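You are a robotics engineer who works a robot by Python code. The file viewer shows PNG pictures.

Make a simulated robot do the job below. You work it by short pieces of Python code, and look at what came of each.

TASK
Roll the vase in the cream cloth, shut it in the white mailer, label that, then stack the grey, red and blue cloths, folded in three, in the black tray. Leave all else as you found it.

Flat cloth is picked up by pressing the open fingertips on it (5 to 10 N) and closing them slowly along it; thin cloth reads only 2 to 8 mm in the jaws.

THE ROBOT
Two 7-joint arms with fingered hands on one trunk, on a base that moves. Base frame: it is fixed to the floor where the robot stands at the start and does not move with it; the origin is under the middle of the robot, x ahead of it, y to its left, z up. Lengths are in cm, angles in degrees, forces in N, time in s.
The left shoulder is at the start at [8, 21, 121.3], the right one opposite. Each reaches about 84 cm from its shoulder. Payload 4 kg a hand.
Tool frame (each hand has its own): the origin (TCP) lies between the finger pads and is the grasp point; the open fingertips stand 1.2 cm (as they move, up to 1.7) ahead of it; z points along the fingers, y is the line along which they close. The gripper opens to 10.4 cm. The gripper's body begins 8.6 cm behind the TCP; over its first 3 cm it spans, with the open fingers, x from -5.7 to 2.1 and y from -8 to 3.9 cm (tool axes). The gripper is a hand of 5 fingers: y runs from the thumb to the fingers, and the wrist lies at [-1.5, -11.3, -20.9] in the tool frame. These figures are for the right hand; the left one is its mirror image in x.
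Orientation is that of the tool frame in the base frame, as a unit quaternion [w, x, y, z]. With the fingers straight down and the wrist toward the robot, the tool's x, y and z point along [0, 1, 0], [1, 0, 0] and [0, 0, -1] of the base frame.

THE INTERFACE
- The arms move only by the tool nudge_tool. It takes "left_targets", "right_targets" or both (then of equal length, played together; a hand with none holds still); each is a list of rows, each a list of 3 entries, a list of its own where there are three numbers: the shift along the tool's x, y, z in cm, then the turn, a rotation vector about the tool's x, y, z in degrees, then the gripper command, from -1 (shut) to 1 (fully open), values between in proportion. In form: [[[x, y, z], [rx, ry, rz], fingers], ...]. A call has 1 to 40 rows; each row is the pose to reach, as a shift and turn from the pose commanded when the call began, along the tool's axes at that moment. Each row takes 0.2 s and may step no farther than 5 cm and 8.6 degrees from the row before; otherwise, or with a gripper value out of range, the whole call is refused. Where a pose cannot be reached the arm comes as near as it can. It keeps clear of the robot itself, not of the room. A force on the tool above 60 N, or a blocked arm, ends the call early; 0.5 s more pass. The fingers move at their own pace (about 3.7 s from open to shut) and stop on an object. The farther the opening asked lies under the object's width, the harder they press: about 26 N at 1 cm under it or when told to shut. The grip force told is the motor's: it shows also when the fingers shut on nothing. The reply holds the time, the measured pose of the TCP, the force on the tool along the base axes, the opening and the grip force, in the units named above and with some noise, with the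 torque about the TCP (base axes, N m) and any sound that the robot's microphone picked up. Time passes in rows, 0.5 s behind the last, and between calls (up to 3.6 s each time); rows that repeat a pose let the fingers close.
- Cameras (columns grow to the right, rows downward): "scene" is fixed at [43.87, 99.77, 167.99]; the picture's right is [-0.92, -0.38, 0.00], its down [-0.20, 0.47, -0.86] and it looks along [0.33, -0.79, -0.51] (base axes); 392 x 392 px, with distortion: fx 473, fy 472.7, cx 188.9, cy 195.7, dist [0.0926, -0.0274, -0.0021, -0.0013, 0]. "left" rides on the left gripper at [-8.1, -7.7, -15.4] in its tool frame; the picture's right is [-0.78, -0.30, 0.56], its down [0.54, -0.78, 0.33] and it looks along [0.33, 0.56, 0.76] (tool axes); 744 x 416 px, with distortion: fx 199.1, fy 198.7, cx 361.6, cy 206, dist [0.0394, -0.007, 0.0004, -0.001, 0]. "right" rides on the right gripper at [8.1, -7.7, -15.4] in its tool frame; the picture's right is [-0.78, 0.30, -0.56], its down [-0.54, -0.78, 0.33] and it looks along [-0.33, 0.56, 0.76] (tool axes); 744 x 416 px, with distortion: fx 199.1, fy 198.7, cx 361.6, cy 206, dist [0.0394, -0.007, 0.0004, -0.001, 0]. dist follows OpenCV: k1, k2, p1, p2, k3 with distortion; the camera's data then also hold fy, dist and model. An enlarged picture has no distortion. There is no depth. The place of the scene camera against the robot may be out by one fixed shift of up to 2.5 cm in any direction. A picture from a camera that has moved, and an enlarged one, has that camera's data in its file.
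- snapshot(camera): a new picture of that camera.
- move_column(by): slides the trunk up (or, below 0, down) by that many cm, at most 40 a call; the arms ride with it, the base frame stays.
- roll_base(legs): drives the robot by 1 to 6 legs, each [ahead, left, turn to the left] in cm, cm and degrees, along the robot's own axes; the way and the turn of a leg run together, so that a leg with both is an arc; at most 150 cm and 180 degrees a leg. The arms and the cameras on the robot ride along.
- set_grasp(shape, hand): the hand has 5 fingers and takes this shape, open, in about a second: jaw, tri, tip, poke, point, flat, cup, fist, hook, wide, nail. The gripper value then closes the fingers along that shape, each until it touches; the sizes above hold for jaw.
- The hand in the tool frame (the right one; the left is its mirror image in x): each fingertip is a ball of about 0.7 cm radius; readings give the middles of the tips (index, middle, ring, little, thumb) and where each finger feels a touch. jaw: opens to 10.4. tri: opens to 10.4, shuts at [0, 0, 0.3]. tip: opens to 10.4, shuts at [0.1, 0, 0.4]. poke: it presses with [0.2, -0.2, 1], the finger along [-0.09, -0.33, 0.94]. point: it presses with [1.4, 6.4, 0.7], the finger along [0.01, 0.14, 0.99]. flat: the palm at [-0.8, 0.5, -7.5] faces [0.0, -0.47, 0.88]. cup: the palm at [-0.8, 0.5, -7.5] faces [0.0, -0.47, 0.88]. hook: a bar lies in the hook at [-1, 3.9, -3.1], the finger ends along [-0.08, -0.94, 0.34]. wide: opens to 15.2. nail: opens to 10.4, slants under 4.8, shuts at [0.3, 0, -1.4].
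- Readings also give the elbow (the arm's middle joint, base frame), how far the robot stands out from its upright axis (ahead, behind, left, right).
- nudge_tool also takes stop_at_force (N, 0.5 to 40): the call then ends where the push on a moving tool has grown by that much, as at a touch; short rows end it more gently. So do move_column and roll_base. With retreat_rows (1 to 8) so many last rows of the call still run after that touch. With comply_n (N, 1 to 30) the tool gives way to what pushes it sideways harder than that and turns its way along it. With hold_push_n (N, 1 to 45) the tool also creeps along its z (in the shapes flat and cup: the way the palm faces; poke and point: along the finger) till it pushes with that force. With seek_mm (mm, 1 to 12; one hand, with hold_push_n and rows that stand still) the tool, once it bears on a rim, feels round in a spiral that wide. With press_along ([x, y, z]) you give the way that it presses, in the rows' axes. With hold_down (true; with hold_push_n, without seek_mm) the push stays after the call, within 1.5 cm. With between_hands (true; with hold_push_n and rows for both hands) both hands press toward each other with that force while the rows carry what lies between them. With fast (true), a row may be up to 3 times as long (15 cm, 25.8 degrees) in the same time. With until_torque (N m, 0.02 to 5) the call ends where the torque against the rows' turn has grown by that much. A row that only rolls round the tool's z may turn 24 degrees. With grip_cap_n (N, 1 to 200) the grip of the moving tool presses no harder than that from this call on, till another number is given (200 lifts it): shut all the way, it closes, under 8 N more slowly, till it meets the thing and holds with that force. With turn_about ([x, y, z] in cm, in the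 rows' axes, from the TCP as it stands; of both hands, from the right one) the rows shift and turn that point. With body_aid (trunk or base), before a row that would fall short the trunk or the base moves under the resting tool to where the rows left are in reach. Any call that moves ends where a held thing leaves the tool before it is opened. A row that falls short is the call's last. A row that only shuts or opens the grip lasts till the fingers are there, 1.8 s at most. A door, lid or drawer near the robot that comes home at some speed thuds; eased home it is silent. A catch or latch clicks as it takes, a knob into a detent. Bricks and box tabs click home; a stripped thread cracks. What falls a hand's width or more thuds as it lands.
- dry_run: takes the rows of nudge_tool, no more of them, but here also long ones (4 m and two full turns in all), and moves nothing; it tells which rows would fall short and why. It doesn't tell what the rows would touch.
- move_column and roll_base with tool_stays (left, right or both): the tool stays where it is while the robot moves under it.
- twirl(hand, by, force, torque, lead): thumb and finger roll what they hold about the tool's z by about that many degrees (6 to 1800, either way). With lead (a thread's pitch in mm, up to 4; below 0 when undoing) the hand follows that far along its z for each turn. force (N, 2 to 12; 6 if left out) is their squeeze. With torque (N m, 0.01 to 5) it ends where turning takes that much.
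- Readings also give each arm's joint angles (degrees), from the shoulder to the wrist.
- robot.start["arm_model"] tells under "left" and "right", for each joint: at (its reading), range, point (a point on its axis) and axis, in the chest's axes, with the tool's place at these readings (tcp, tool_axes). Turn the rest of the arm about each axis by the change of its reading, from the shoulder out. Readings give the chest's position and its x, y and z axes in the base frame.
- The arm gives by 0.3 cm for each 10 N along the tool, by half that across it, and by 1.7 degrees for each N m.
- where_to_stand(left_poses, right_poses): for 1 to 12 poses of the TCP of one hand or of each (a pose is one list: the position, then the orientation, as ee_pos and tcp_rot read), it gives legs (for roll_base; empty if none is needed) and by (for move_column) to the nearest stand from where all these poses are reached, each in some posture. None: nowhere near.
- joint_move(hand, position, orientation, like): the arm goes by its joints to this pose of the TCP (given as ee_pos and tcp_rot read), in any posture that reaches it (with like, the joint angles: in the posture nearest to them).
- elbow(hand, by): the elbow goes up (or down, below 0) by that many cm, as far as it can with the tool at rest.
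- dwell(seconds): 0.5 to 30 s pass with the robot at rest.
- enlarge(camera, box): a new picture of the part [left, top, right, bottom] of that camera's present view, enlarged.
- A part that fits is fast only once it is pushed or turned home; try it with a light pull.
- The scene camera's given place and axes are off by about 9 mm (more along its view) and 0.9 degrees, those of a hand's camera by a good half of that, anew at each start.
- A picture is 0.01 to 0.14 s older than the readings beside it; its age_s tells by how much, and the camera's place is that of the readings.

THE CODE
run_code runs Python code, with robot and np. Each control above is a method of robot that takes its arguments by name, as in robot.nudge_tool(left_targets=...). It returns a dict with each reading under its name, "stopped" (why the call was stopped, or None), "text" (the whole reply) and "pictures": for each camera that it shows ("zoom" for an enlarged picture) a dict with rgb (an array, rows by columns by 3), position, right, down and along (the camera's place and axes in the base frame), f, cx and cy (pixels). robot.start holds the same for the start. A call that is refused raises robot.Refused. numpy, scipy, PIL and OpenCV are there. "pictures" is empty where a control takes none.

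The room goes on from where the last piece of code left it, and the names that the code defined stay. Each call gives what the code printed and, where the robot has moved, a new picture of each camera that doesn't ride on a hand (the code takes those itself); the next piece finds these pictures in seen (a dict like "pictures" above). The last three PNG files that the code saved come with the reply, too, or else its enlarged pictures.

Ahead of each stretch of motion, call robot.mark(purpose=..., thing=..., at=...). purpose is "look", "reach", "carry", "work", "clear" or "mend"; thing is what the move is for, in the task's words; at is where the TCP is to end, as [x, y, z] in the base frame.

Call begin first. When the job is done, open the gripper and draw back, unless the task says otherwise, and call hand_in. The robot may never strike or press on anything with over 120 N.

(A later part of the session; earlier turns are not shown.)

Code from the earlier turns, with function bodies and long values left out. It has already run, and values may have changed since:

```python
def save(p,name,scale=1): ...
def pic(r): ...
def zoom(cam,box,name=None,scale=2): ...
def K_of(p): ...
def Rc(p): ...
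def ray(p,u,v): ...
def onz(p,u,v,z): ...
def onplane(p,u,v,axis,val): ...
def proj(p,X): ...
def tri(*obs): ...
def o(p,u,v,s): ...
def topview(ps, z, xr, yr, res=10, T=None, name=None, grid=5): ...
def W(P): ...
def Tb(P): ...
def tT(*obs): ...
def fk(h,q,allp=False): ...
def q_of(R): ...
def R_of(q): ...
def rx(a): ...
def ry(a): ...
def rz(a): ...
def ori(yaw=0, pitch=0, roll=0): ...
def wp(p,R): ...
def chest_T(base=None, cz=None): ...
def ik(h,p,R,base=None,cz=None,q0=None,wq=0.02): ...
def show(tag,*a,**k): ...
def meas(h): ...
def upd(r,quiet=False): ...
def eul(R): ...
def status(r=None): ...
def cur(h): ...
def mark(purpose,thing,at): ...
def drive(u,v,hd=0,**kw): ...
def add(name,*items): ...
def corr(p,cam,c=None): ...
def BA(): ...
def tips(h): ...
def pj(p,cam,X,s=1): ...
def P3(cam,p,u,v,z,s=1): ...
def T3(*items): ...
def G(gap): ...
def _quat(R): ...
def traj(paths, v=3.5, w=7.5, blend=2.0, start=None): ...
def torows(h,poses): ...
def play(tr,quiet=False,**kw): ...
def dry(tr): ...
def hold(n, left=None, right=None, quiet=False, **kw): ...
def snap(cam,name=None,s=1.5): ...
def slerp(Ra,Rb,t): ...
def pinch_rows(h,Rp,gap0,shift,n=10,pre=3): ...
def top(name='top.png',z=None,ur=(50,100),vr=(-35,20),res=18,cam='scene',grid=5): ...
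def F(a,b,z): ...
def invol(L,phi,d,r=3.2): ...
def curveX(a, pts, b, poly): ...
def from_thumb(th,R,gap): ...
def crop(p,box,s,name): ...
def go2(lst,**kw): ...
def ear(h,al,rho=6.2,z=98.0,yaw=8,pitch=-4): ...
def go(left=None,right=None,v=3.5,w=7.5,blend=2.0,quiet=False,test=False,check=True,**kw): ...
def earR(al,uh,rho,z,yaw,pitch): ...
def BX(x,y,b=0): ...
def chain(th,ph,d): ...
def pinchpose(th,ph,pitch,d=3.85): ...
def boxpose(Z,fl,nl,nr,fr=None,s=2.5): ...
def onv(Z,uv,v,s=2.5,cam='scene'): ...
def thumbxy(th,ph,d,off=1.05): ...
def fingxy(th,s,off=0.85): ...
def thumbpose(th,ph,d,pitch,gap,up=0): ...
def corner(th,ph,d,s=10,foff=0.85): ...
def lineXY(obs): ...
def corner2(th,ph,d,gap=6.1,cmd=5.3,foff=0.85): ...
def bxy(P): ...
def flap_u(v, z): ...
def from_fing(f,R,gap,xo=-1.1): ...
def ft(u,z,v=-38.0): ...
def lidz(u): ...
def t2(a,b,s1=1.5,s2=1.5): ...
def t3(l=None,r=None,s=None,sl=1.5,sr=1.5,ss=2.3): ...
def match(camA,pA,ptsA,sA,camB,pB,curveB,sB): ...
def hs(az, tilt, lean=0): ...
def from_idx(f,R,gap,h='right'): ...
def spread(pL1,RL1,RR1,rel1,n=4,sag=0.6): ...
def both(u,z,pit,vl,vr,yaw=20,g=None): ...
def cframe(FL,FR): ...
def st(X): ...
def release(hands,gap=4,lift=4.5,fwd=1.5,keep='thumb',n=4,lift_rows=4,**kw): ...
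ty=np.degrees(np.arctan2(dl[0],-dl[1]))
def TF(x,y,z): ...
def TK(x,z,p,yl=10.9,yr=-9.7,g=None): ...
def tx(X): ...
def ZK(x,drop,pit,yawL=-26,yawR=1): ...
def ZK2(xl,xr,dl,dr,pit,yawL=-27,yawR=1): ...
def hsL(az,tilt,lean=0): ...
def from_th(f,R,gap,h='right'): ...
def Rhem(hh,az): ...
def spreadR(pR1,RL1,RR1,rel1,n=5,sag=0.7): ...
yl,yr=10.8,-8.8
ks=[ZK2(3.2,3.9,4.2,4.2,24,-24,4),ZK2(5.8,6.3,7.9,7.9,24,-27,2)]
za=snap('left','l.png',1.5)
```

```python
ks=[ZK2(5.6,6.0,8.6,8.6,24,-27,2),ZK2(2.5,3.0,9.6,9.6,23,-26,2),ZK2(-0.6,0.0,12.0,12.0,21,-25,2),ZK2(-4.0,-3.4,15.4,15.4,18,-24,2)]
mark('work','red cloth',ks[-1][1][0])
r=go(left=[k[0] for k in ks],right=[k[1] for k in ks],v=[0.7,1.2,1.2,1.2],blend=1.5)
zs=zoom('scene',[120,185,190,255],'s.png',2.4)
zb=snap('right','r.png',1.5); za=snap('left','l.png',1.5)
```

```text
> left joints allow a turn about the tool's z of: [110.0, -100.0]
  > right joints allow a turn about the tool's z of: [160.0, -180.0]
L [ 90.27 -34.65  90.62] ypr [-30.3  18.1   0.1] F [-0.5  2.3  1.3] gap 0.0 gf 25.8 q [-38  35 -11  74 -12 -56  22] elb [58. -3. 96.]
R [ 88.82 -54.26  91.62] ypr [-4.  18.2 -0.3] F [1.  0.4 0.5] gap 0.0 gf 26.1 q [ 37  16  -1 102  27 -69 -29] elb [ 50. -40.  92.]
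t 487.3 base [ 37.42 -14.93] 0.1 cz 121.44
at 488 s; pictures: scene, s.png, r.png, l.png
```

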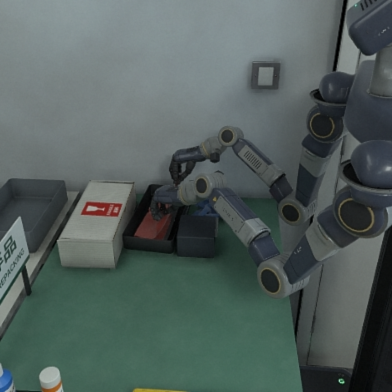

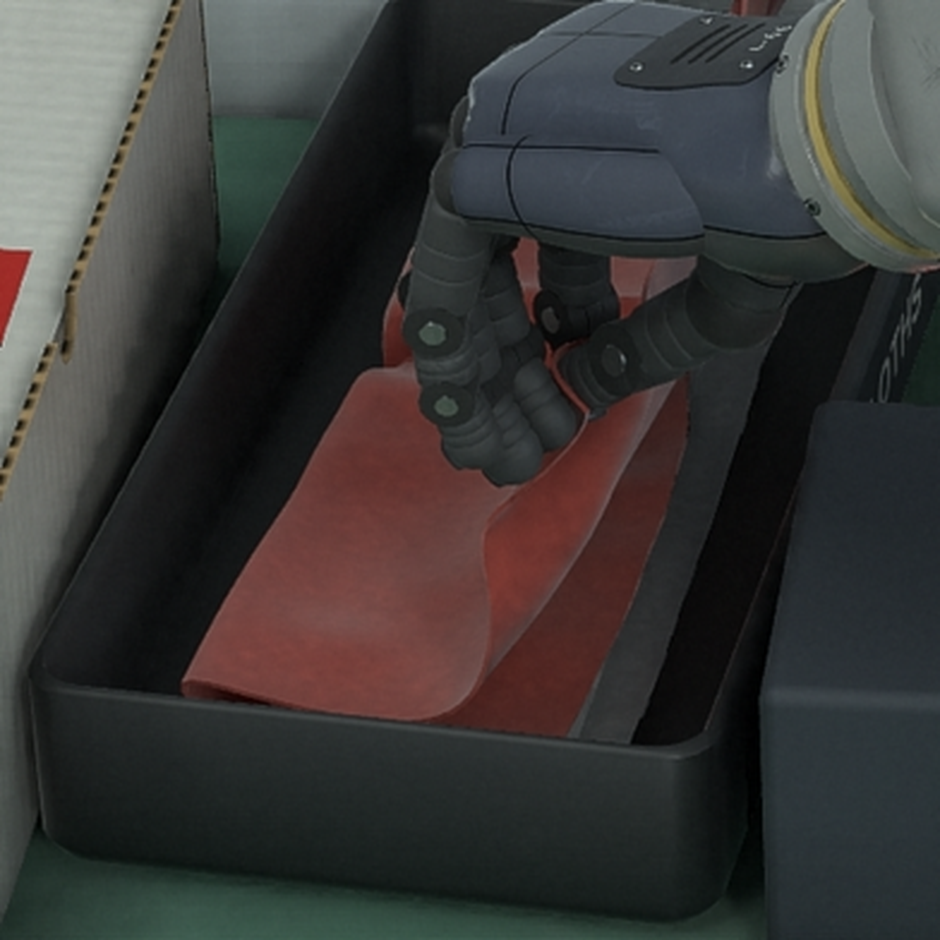

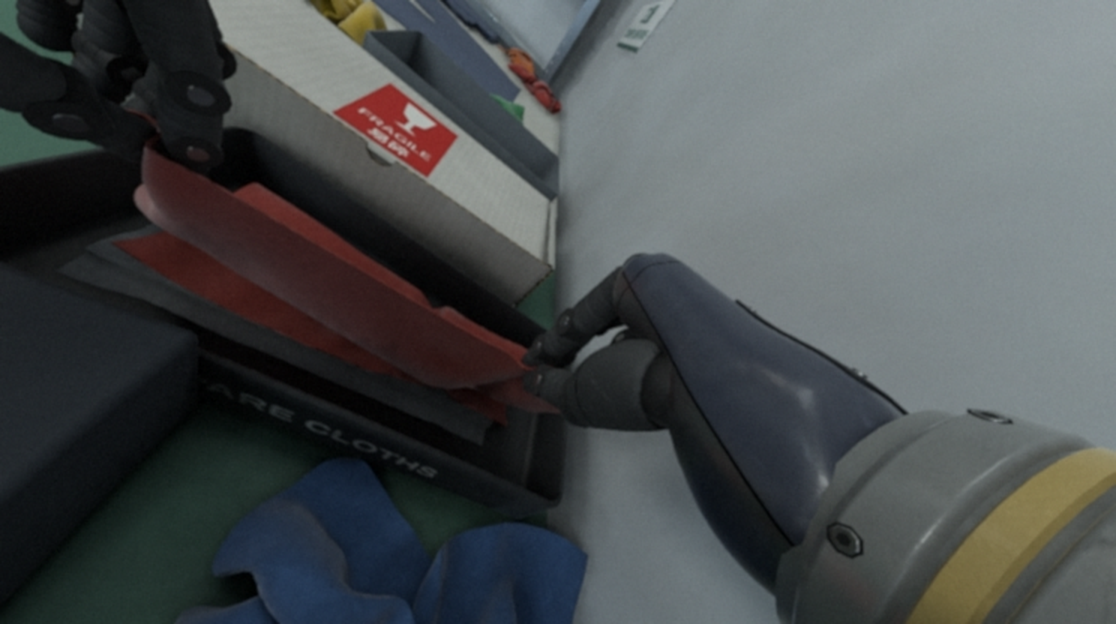

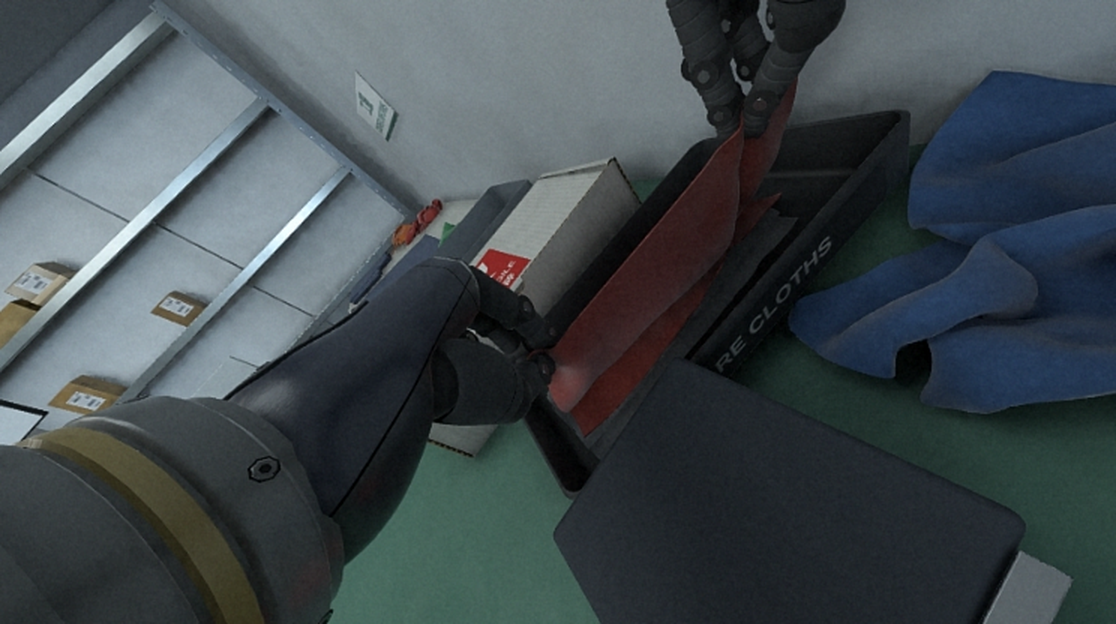

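```python
for p in [(183,688),(240,570),(300,480),(360,378),(385,310)]: print('fold1',p,tx(P3('scene',zs,*p,82.6,2.4)).round(1),tx(P3('scene',zs,*p,83.6,2.4)).round(1))
for p in [(572,735),(620,620),(665,510),(688,430)]: print('hem',p,tx(P3('scene',zs,*p,82.2,2.4)).round(1))
X,e=T3(('scene',zs,183,688,2.4),('right',zb,255,183,1.5)); print('fold1 L',tx(X).round(1),e)
X,e=T3(('scene',zs,365,372,2.4),('right',zb,425,296,1.5)); print('kink',tx(X).round(1),e)
X,e=T3(('scene',zs,470,700,2.4),('right',zb,136,200,1.5),('left',za,565,410,1.5)); print('bend2 L',tx(X).round(1),e)
X,e=T3(('right',zb,507,424,1.5),('left',za,781,194,1.5)); print('BR',tx(X).round(1),e)
z1=zoom('left',[440,50,560,200],'l.png',1.6)
z2=zoom('right',[250,190,390,300],'r.png',1.6)
print(tips('left').round(1))
```

```text
fold1 (183, 688) [ 5.3 12.6 82.6] [ 4.8 14.  83.6]
fold1 (240, 570) [ 5.4  7.8 82.6] [ 4.9  9.2 83.6]
fold1 (300, 480) [ 5.1  3.9 82.6] [ 4.6  5.3 83.6]
fold1 (360, 378) [ 5.  -0.8 82.6] [ 4.5  0.7 83.6]
fold1 (385, 310) [ 5.2 -3.9 82.6] [ 4.7 -2.4 83.6]
hem (572, 735) [-3.7 12.2 82.2]
hem (620, 620) [-3.7  7.6 82.2]
hem (665, 510) [-3.6  2.9 82.2]
hem (688, 430) [-3.4 -0.6 82.2]
fold1 L [ 5.1 13.4 83.2] [0.05, 0.05]
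kink [ 4.8 -0.6 83. ] [0.05, 0.05]
bend2 L [-1.7 13.3 84. ] [0.28, 0.43, 0.51]
BR [ -2.6 -11.6  83.2] [0.08, 0.08]
[[ 90.6 -35.9  90.4]
 [ 91.3 -34.   90.5]
 [ 91.8 -32.3  90.7]
 [ 92.4 -30.9  91.8]
 [ 90.5 -34.9  90.9]]
at 488 s; pictures: l.png, r.png
```

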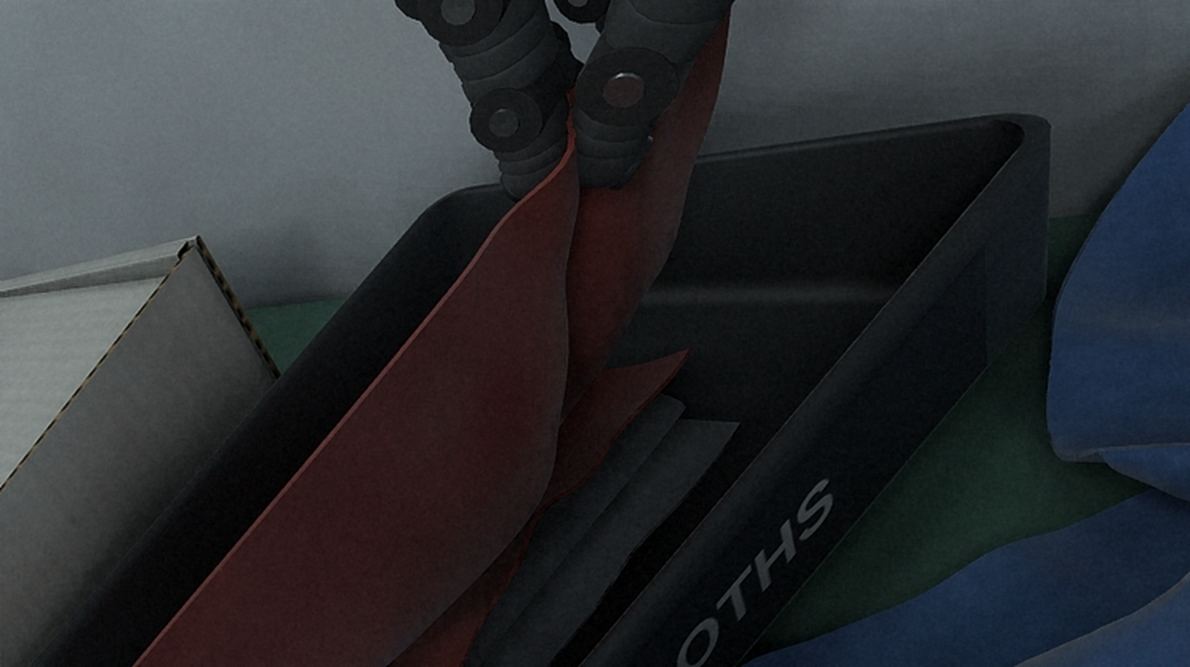

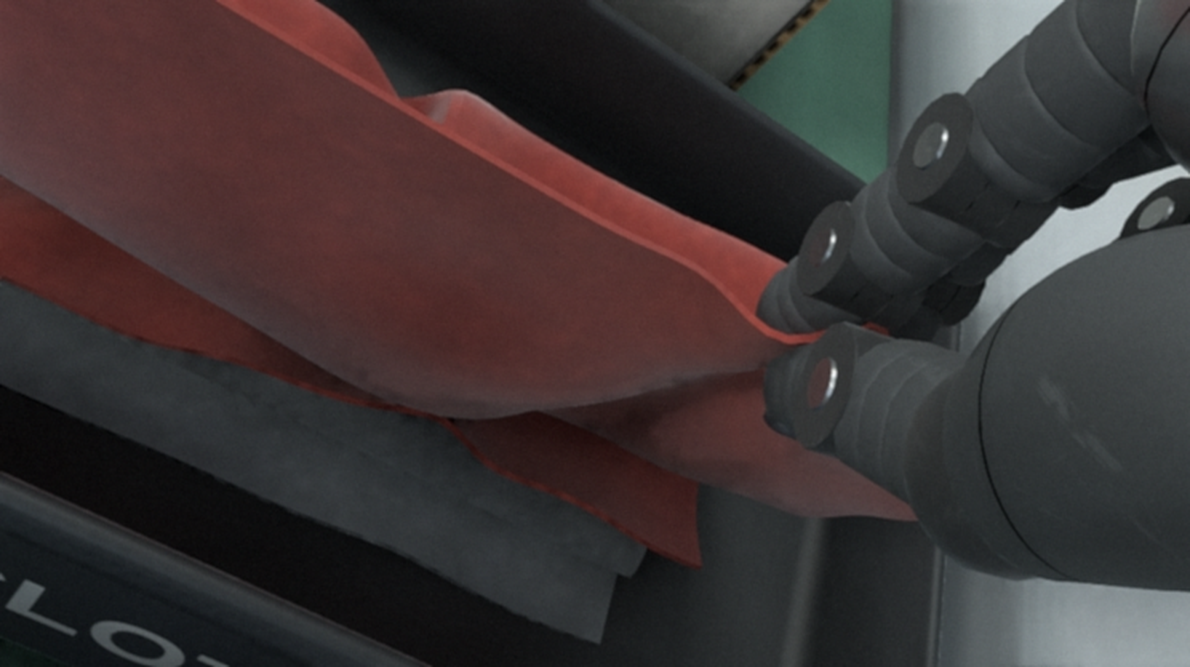

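```python
def K(xl,zl,xr,zr,pit,yawL=-24,yawR=2): return (TF(xl,yl,zl),ori(ty+yawL,pit),None),(TF(xr,yr,zr),ori(ty+yawR,pit),None)
yl,yr=10.7,-8.7
ks=[K(-4.6,89.5,-4.0,90.4,16),K(-3.2,89.2,-2.4,90.1,15),K(-0.3,88.5,0.8,89.3,13),K(1.9,86.9,3.2,87.3,11),K(3.0,85.3,4.2,85.4,9)]
mark('work','red cloth',ks[-1][1][0])
r=go(left=[k[0] for k in ks],right=[k[1] for k in ks],v=[0.7,0.9,1.1,1.0,0.8],blend=1.5)
zs=zoom('scene',[120,185,190,255],'s.png',2.4)
zb=snap('right','r.png',1.5); za=snap('left','l.png',1.5)
print(tips('left').round(1))
```

```text
> left joints allow a turn about the tool's z of: [50.0, -50.0]
  > right joints allow a turn about the tool's z of: [150.0, -90.0]
L [ 97.28 -35.52  85.4 ] ypr [-30.1   9.2  -0.2] F [-0.2  0.1  1.3] gap 0.0 gf 26.4 q [-36  51  -9  43  -5 -48  16] elb [ 63.  -6. 101.]
R [ 96.41 -54.91  85.48] ypr [-4.2  9.2 -0.2] F [ 1.2 -0.1  0.5] gap 0.0 gf 25.4 q [ 31  29  -4  77  20 -63 -24] elb [ 56. -43.  94.]
t 491.2 base [ 37.42 -14.93] 0.1 cz 121.44
[[ 97.6 -36.8  85.1]
 [ 98.3 -34.8  85.1]
 [ 98.8 -33.2  85.4]
 [ 99.5 -31.9  86.5]
 [ 97.6 -35.8  85.6]]
at 491 s; pictures: scene, s.png, r.png, l.png
```

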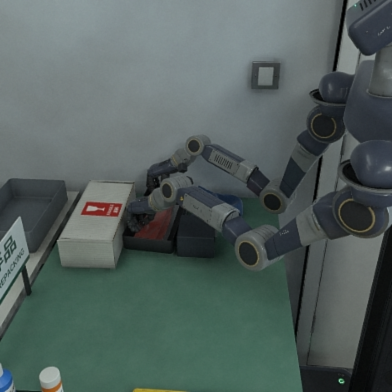

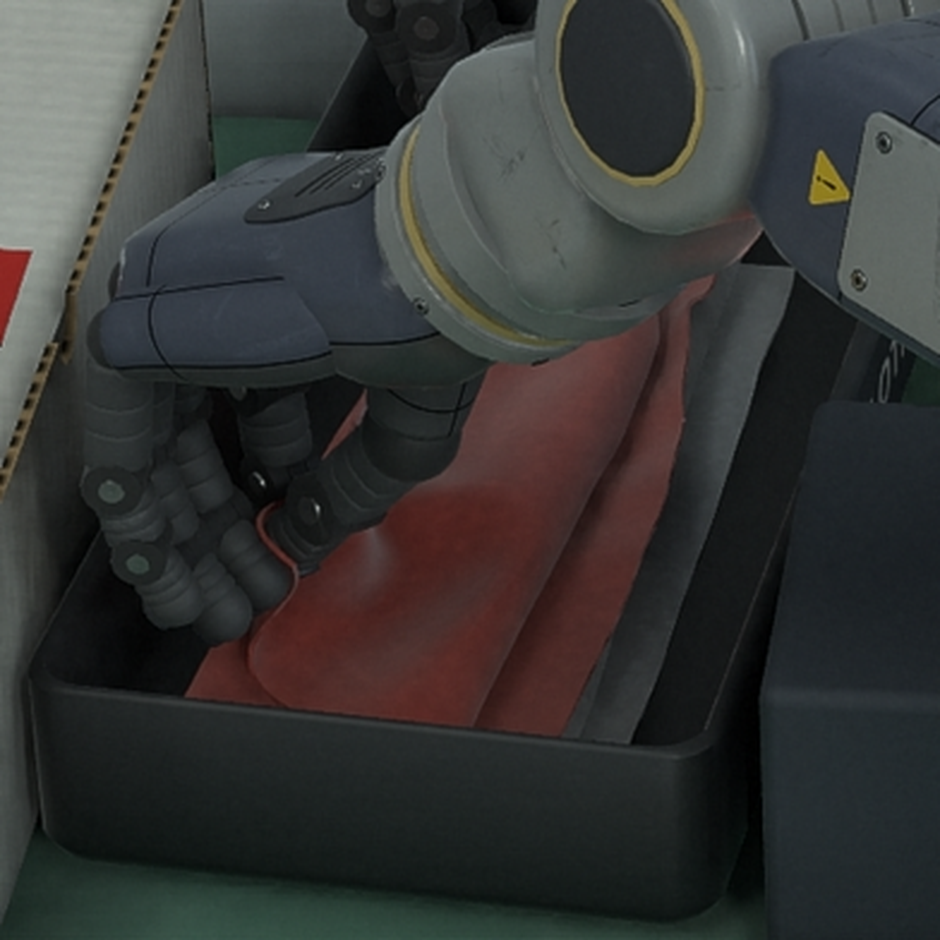

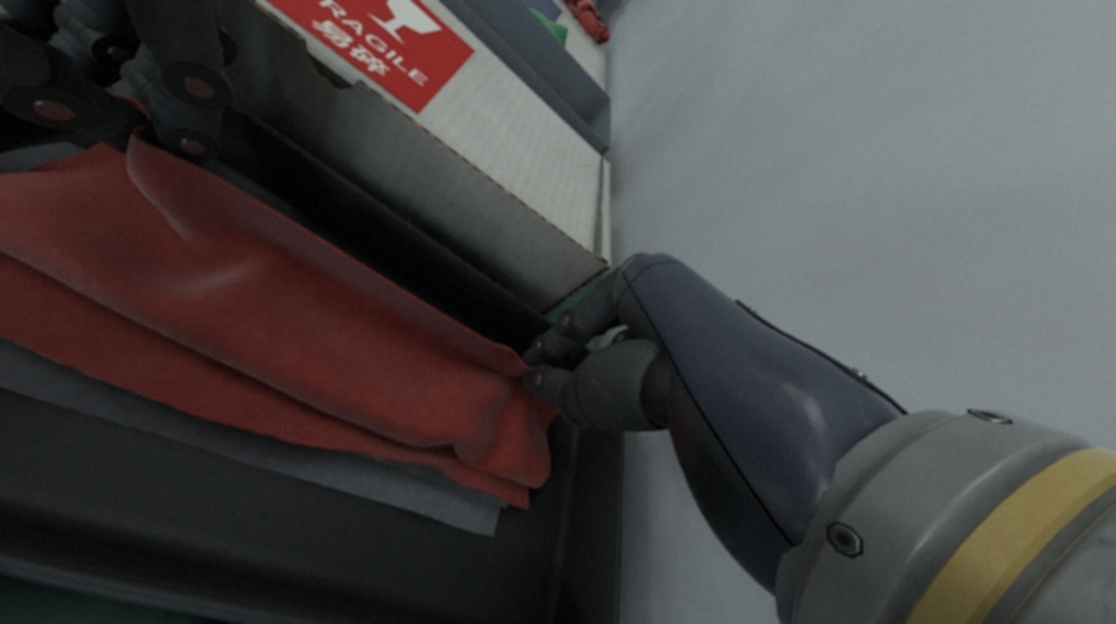

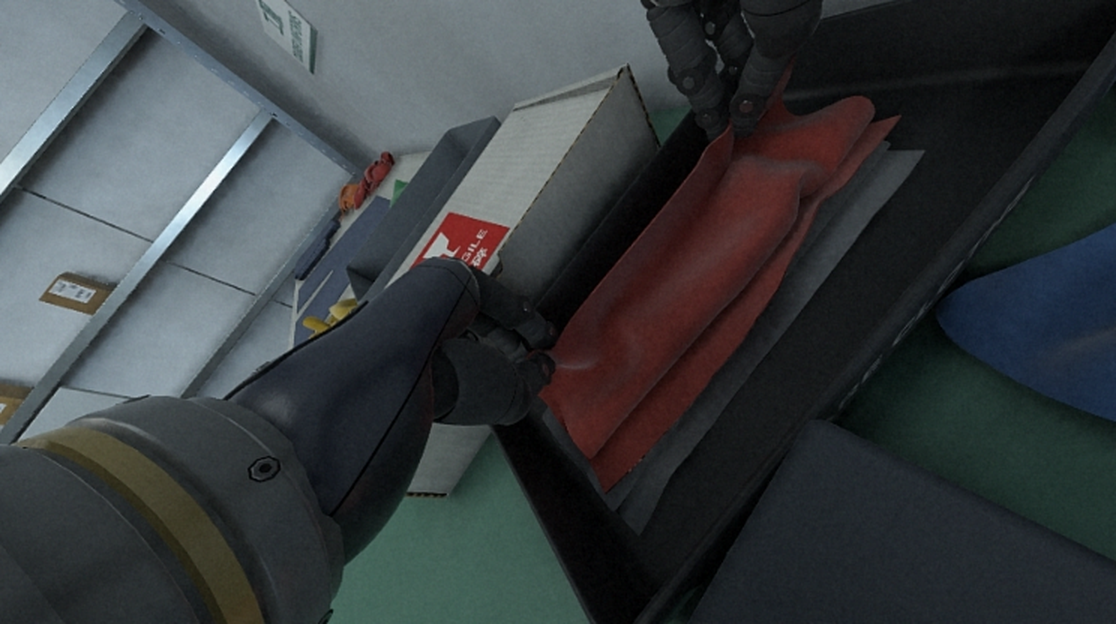

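```python
kL=[(TF(3.9,10.7,85.1),ori(ty-15,11),None)]; kR=[(TF(5.1,-8.7,85.1),ori(ty+9,9),None)]
mark('work','red cloth',kR[0][0])
r=go(left=kL,right=kR,v=0.5,w=4,blend=1,quiet=True)
mark('clear','red cloth',TF(3,-8.7,93))
r=release(['left','right'],gap=2.2,lift=7.5,fwd=-0.3,keep='fingers',n=3,lift_rows=4)
zs=zoom('scene',[120,185,190,255],'s.png',2.4)
zb=snap('right','r.png',1.5); za=snap('left','l.png',1.5)
```

```text
> left joints allow a turn about the tool's z of: [80.0, -50.0]
  > right joints allow a turn about the tool's z of: [170.0, -100.0]
L [ 96.78 -35.11  92.54] ypr [-21.2  11.    0.1] F [ 1.3 -0.1  0.1] gap 2.21 gf 0.1 q [-38  52  -9  53 -13 -61  27] elb [ 63.  -8. 102.]
R [ 95.93 -55.12  92.5 ] ypr [2.8 9.1 0. ] F [ 2.5  0.  -0.1] gap 2.21 gf 0.0 q [ 33  36  -4  82  26 -77 -29] elb [ 59. -45.  96.]
t 494.7 base [ 37.42 -14.93] 0.1 cz 121.44
at 495 s; pictures: scene, s.png, r.png, l.png
```

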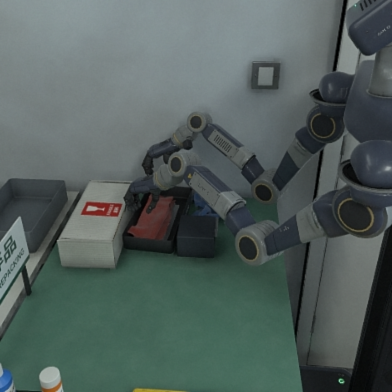

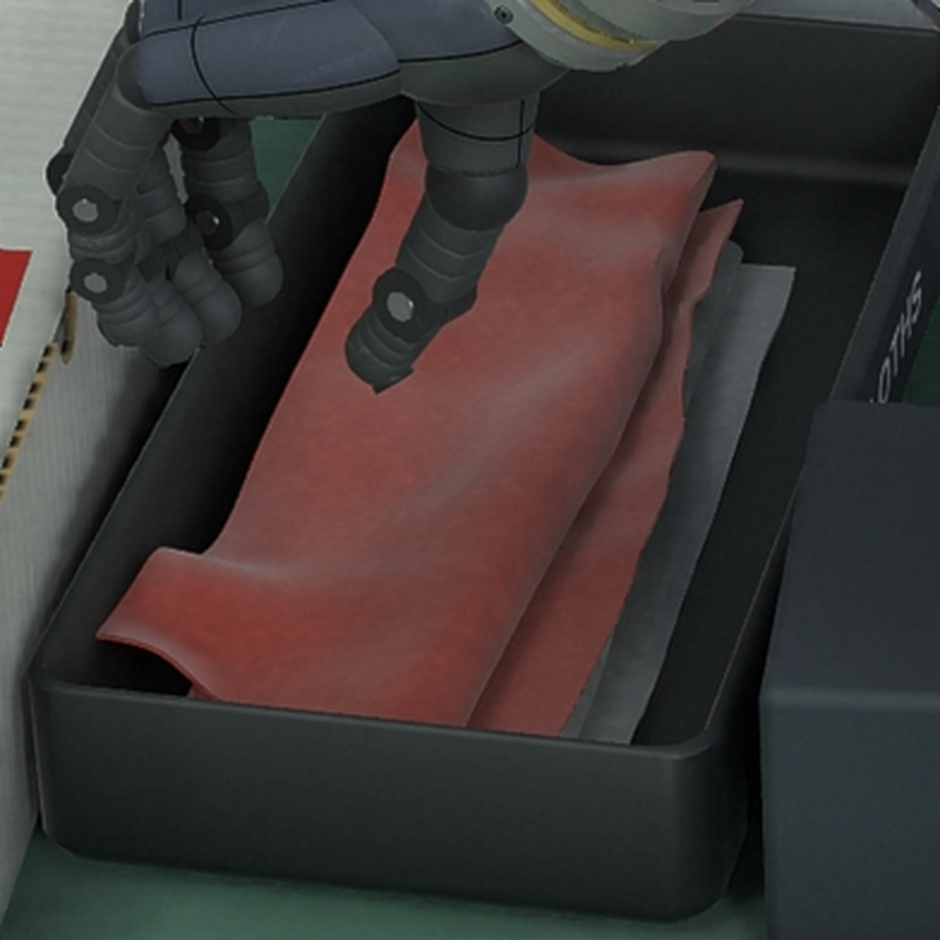

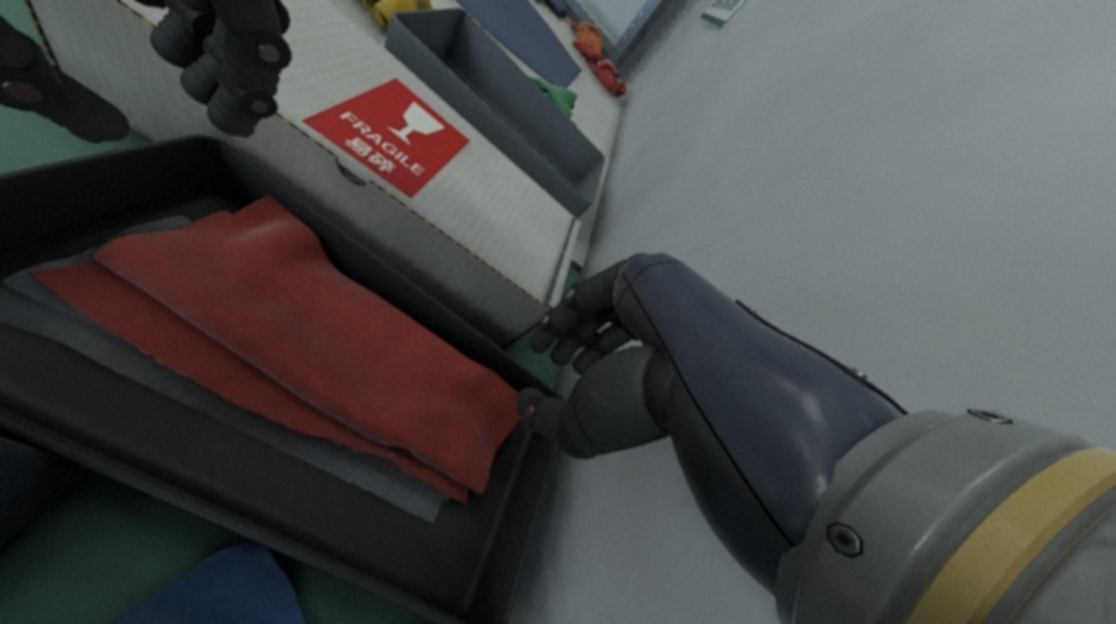

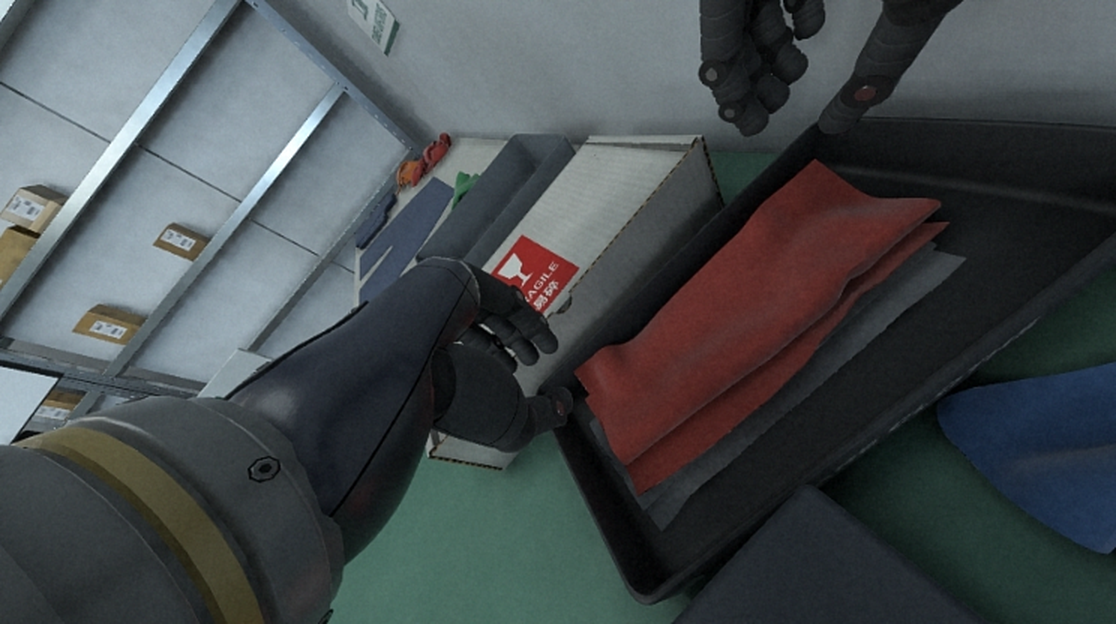

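```python
def tt(nm,l=None,r=None,s=None):
    X,e=t3(l=l,r=r,s=s,ss=2.4); print(nm,tx(X).round(1),e)
tt('top hem L',l=(575,371),r=(268,197),s=(97,635))
tt('top hem L2',l=(603,347),r=(318,238),s=(160,548))
tt('top hem R',l=(815,159),r=(527,393))
tt('fold2 R',l=(939,203),r=(478,493),s=(714,156))
tt('fold2 L',l=(626,464),r=(95,257))
tt('bot hem R',l=(949,222),r=(467,503),s=(741,200))
tt('bot hem L',l=(639,494),r=(32,272))
tt('grey hem R',l=(967,257),r=(433,521),s=(795,267))
tt('grey hem L',l=(662,531),r=(0,322))
for p in [(235,510),(280,400),(340,285),(390,170)]: print('top hem',tx(P3('scene',zs,*p,83,2.4)).round(1))
for p in [(470,722),(540,580),(600,470),(660,340),(680,250)]: print('fold2',tx(P3('scene',zs,*p,83.1,2.4)).round(1))
z1=zoom('left',[370,90,660,360],'l.png',2)
```

```text
top hem L [ 7.6 12.  83.5] [0.32, 0.25, 0.12]
top hem L2 [ 7.3  8.2 83.4] [0.22, 0.06, 0.16]
top hem R [  4.  -10.4  88.2] [0.35, 0.35]
fold2 R [ -1.2 -12.6  83. ] [0.37, 0.21, 0.19]
fold2 L [-1.2 12.5 83.1] [0.02, 0.02]
bot hem R [ -1.8 -12.6  81.6] [0.28, 0.19, 0.16]
bot hem L [-3. 13. 83.] [0.06, 0.06]
grey hem R [ -3.6 -11.4  80.6] [0.37, 0.25, 0.18]
grey hem L [-4.6 14.4 78.1] [0.1, 0.1]
top hem [ 6.1  6.  83. ]
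top hem [ 6.4  1.2 83. ]
top hem [ 6.4 -4.2 83. ]
top hem [ 6.7 -9.9 83. ]
fold2 [-1.7 13.3 83.1]
fold2 [-1.8  7.6 83.1]
fold2 [-2.1  2.8 83.1]
fold2 [-2.1 -3.1 83.1]
fold2 [-1.6 -7.3 83.1]
at 495 s; pictures: l.png
```

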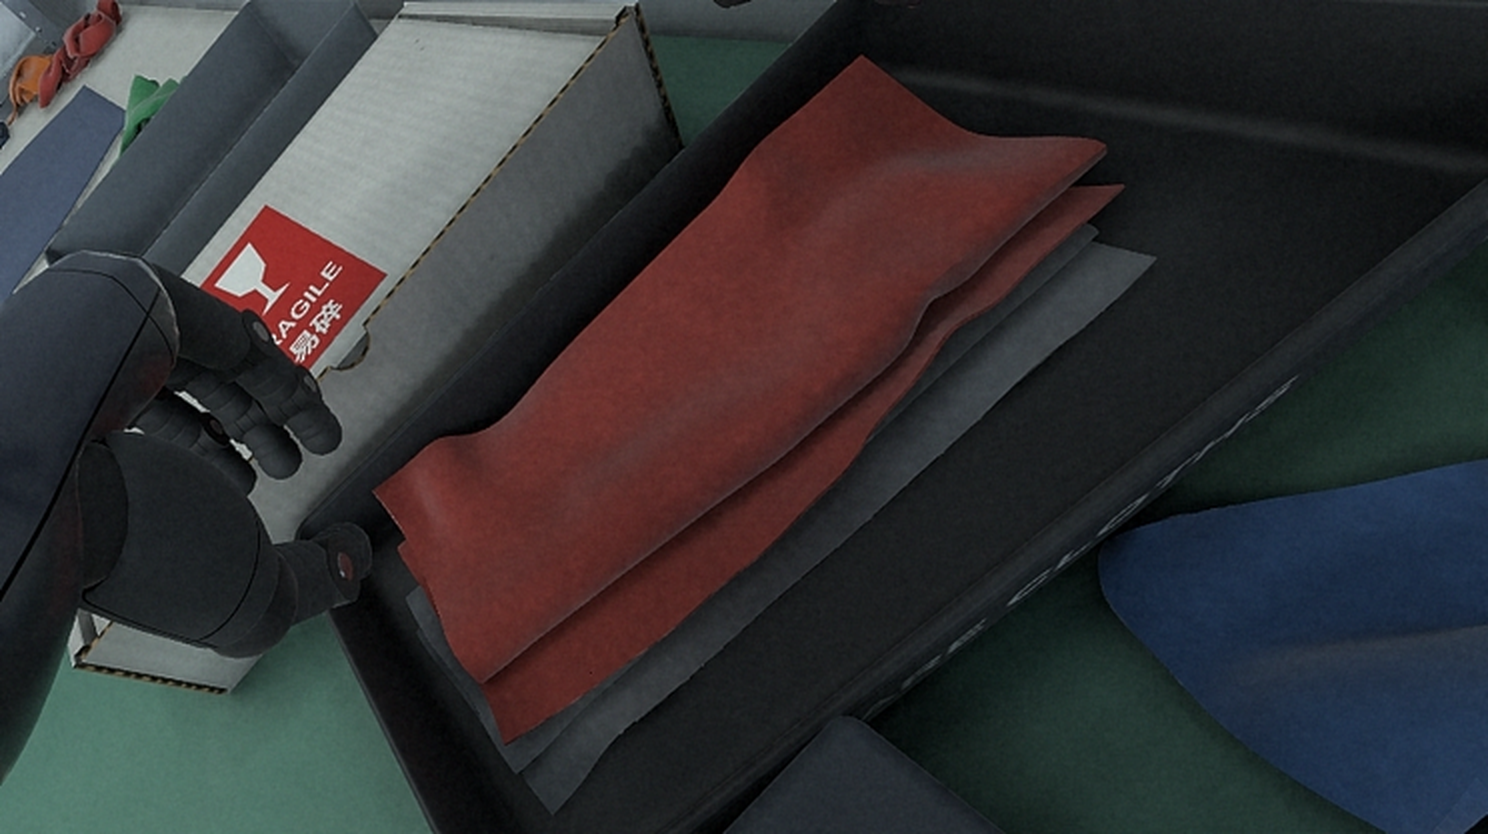

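```python
mark('reach','blue cloth',(78.5,-55.1,92.5))
r=drive(20,-15,0)
zs=zoom('scene',[188,178,250,228],'s.png',3)
za=snap('left'); zb=snap('right')
z1=zoom('left',[440,70,700,260],'l.png',1.9)
z2=zoom('right',[170,210,400,416],'r.png',1.9)
```

```text
L [ 79.09 -35.08  92.49] ypr [-21.2  11.    0.1] F [ 0.7 -0.2 -0.2] gap 2.21 gf 0.0 q [-38  52  -9  53 -13 -61  27] elb [ 45.  -8. 102.]
R [ 78.19 -55.14  92.44] ypr [2.8 9.1 0. ] F [ 1.1 -0.   1. ] gap 2.21 gf 0.0 q [ 33  36  -4  81  26 -77 -29] elb [ 41. -45.  96.]
t 496.8 base [ 19.53 -14.95] 0.2 cz 121.44
at 497 s; pictures: scene, s.png, l.png, r.png
```

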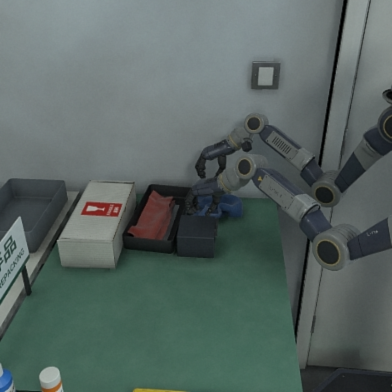

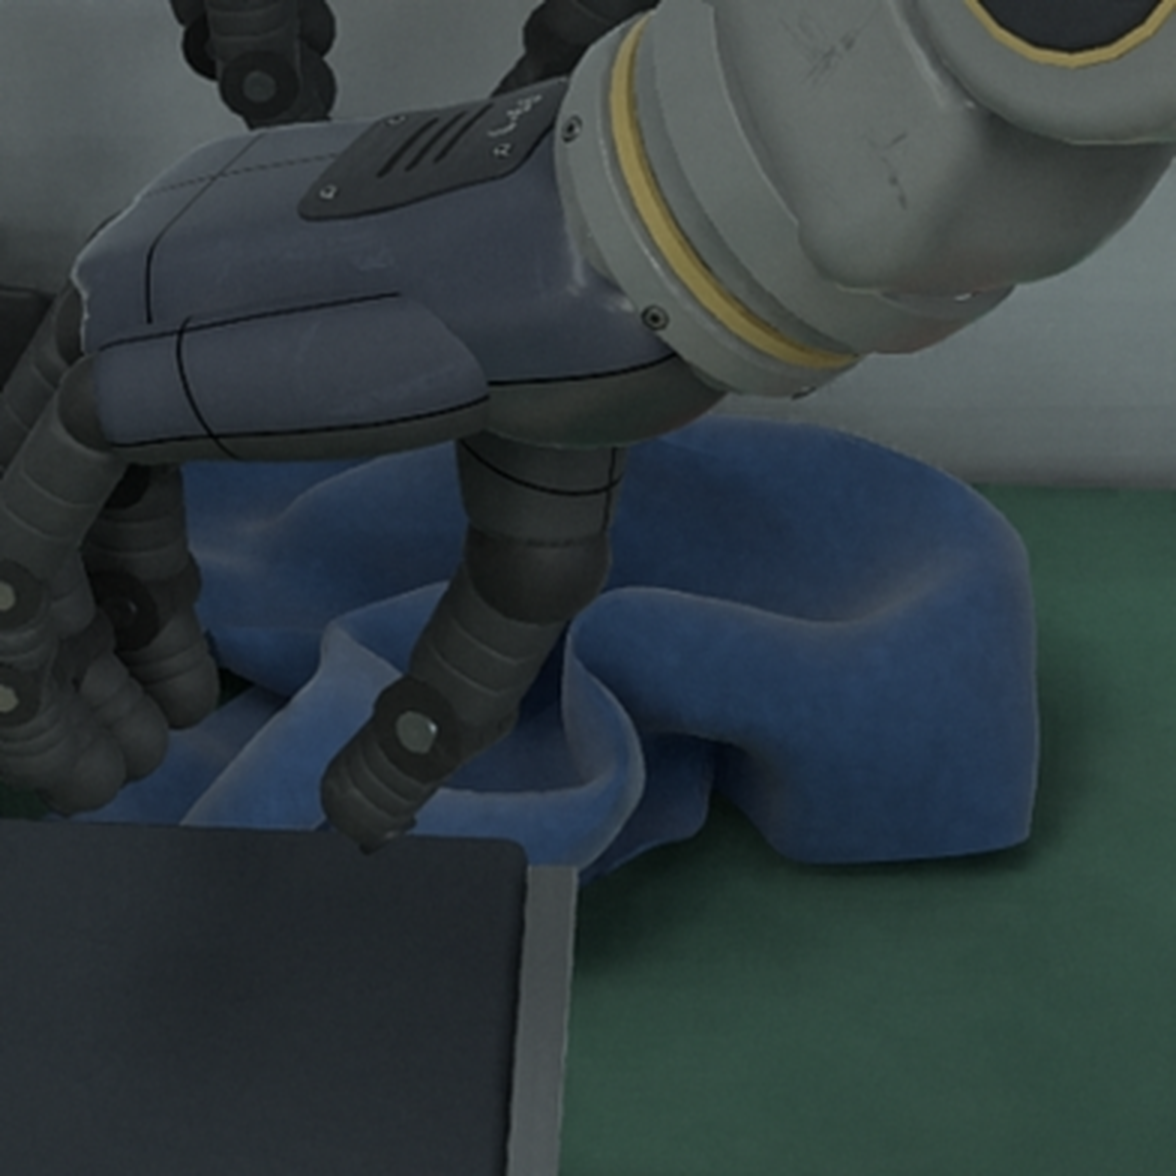

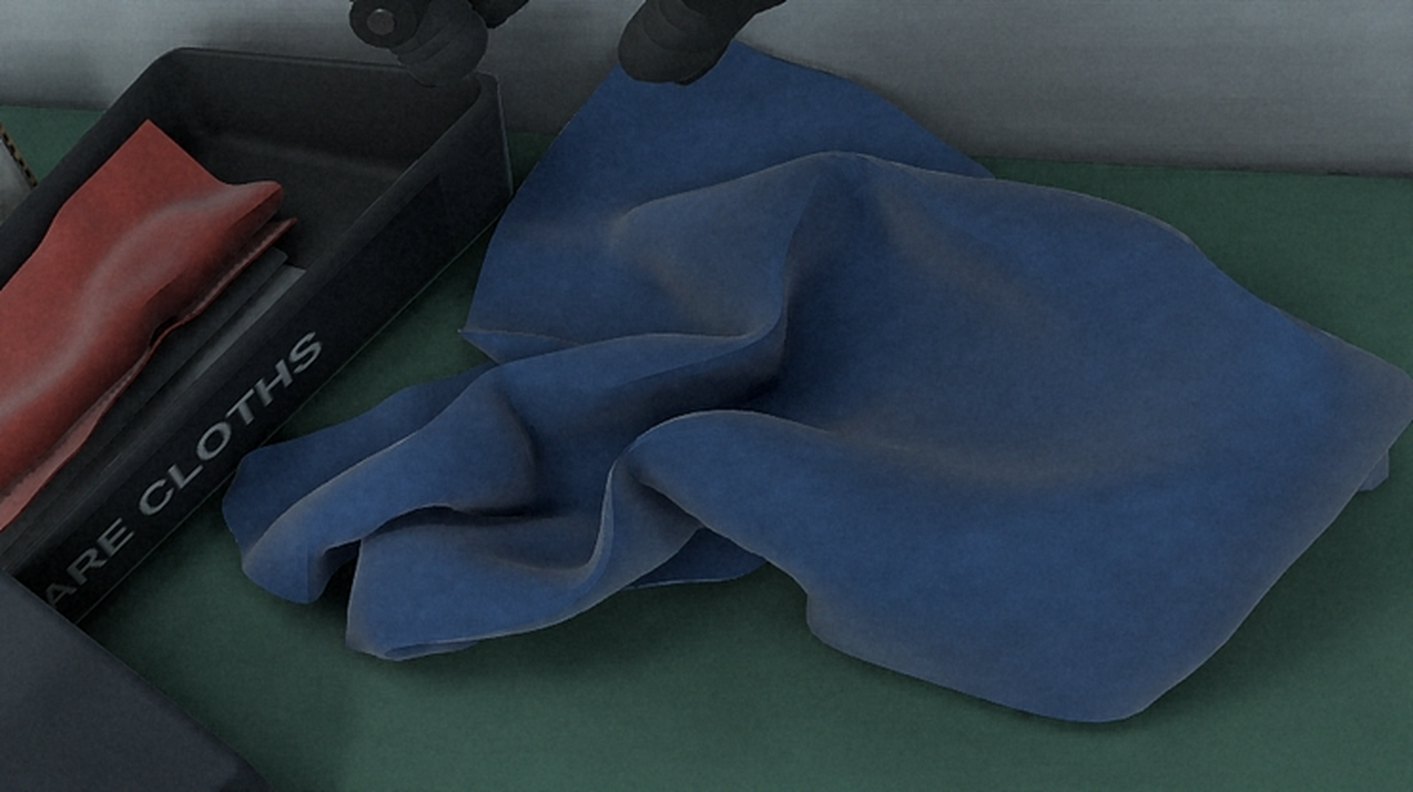

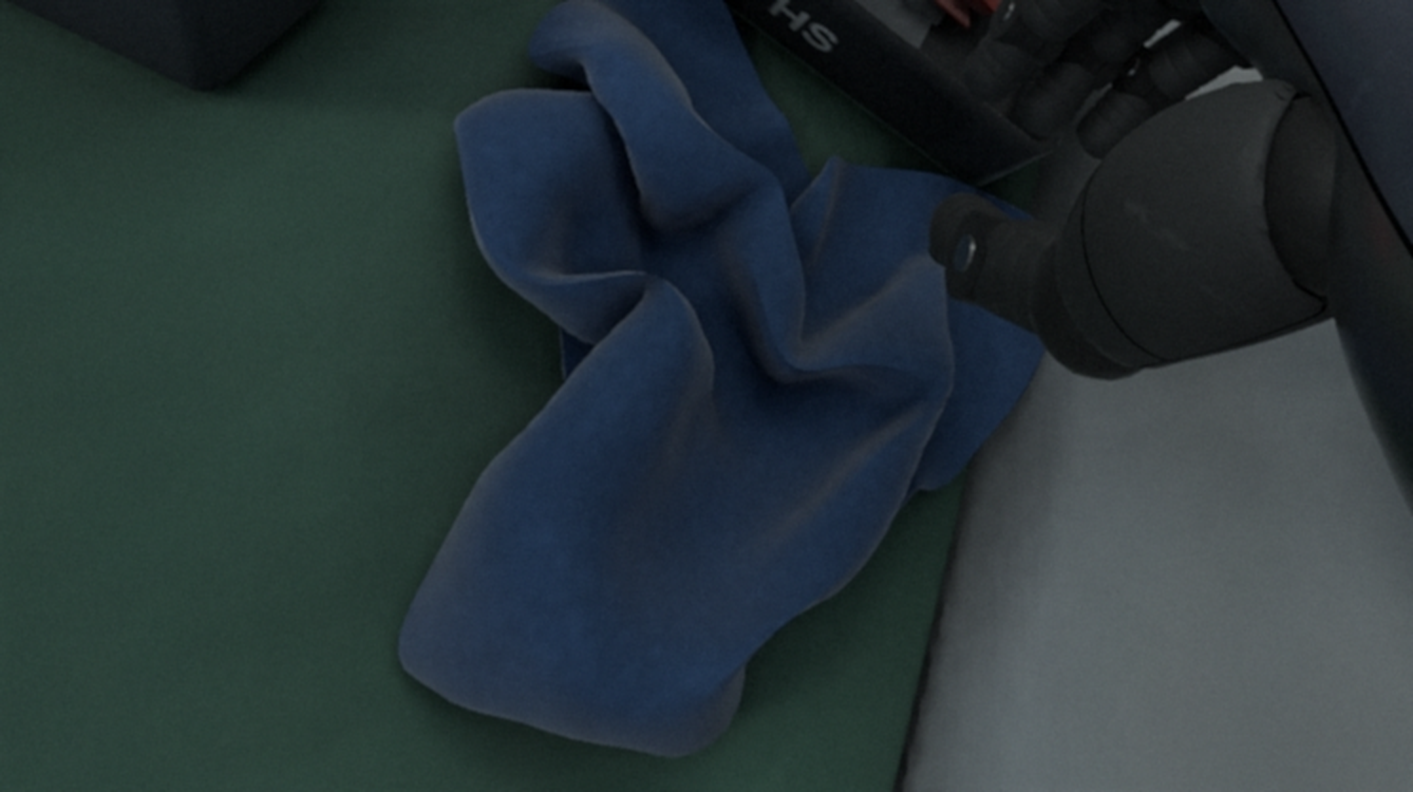

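```python
rid=[(400,650),(430,575),(490,470),(560,385),(620,320),(660,283),(690,310),(712,360)]
print('ridge near'); _=match('left',z1,[(640,440),(700,412),(780,418),(860,440),(960,470)],1.9,'right',z2,rid,1.9)
for nm,a,b in [('peak',(650,432),(655,280)),('hem corner',(350,640),(457,122)),('flap hem',(460,330),(835,158)),('mid peak',(770,335),(795,370)),('far peak',(838,153),(948,390)),('near tip',(1110,720),(402,655)),('knob',(515,420),(690,110))]:
    X,e=T3(('left',z1,*a,1.9),('right',z2,*b,1.9)); print(nm,X.round(1),np.round(e,2))
pl,pr=corr(z1,'left'),corr(z2,'right')
topview([pr],83,(62,88),(-66,-42),res=36,T=W,name='r.png',grid=2); topview([pl],83,(62,88),(-66,-42),res=36,T=W,name='l.png',grid=2);
```

```text
ridge near
(640, 440) [([73.9, -50.7, 86.6], 0.01), ([74.3, -51.3, 85.5], 0.0)]
(700, 412) [([72.5, -50.1, 89.2], 0.01), ([73.8, -52.4, 85.5], 0.01)]
(780, 418) [([71.3, -49.6, 90.2], 0.02)]
(860, 440) [([70.2, -49.4, 90.6], 0.0)]
(960, 470) [([69.2, -49.3, 90.6], 0.02)]
peak [ 73.7 -50.5  87.3] [0.13 0.13]
hem corner [ 76.5 -44.8  83.4] [0.35 0.35]
flap hem [ 80.6 -54.2  83.5] [0.01 0.01]
mid peak [ 74.3 -55.4  84.3] [0.04 0.04]
far peak [ 75.3 -59.5  85.4] [0.05 0.05]
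near tip [ 66.8 -50.7  82.1] [0.13 0.13]
knob [ 75.7 -49.   89.4] [0.83 0.83]
at 497 s; pictures: r.png, l.png
```

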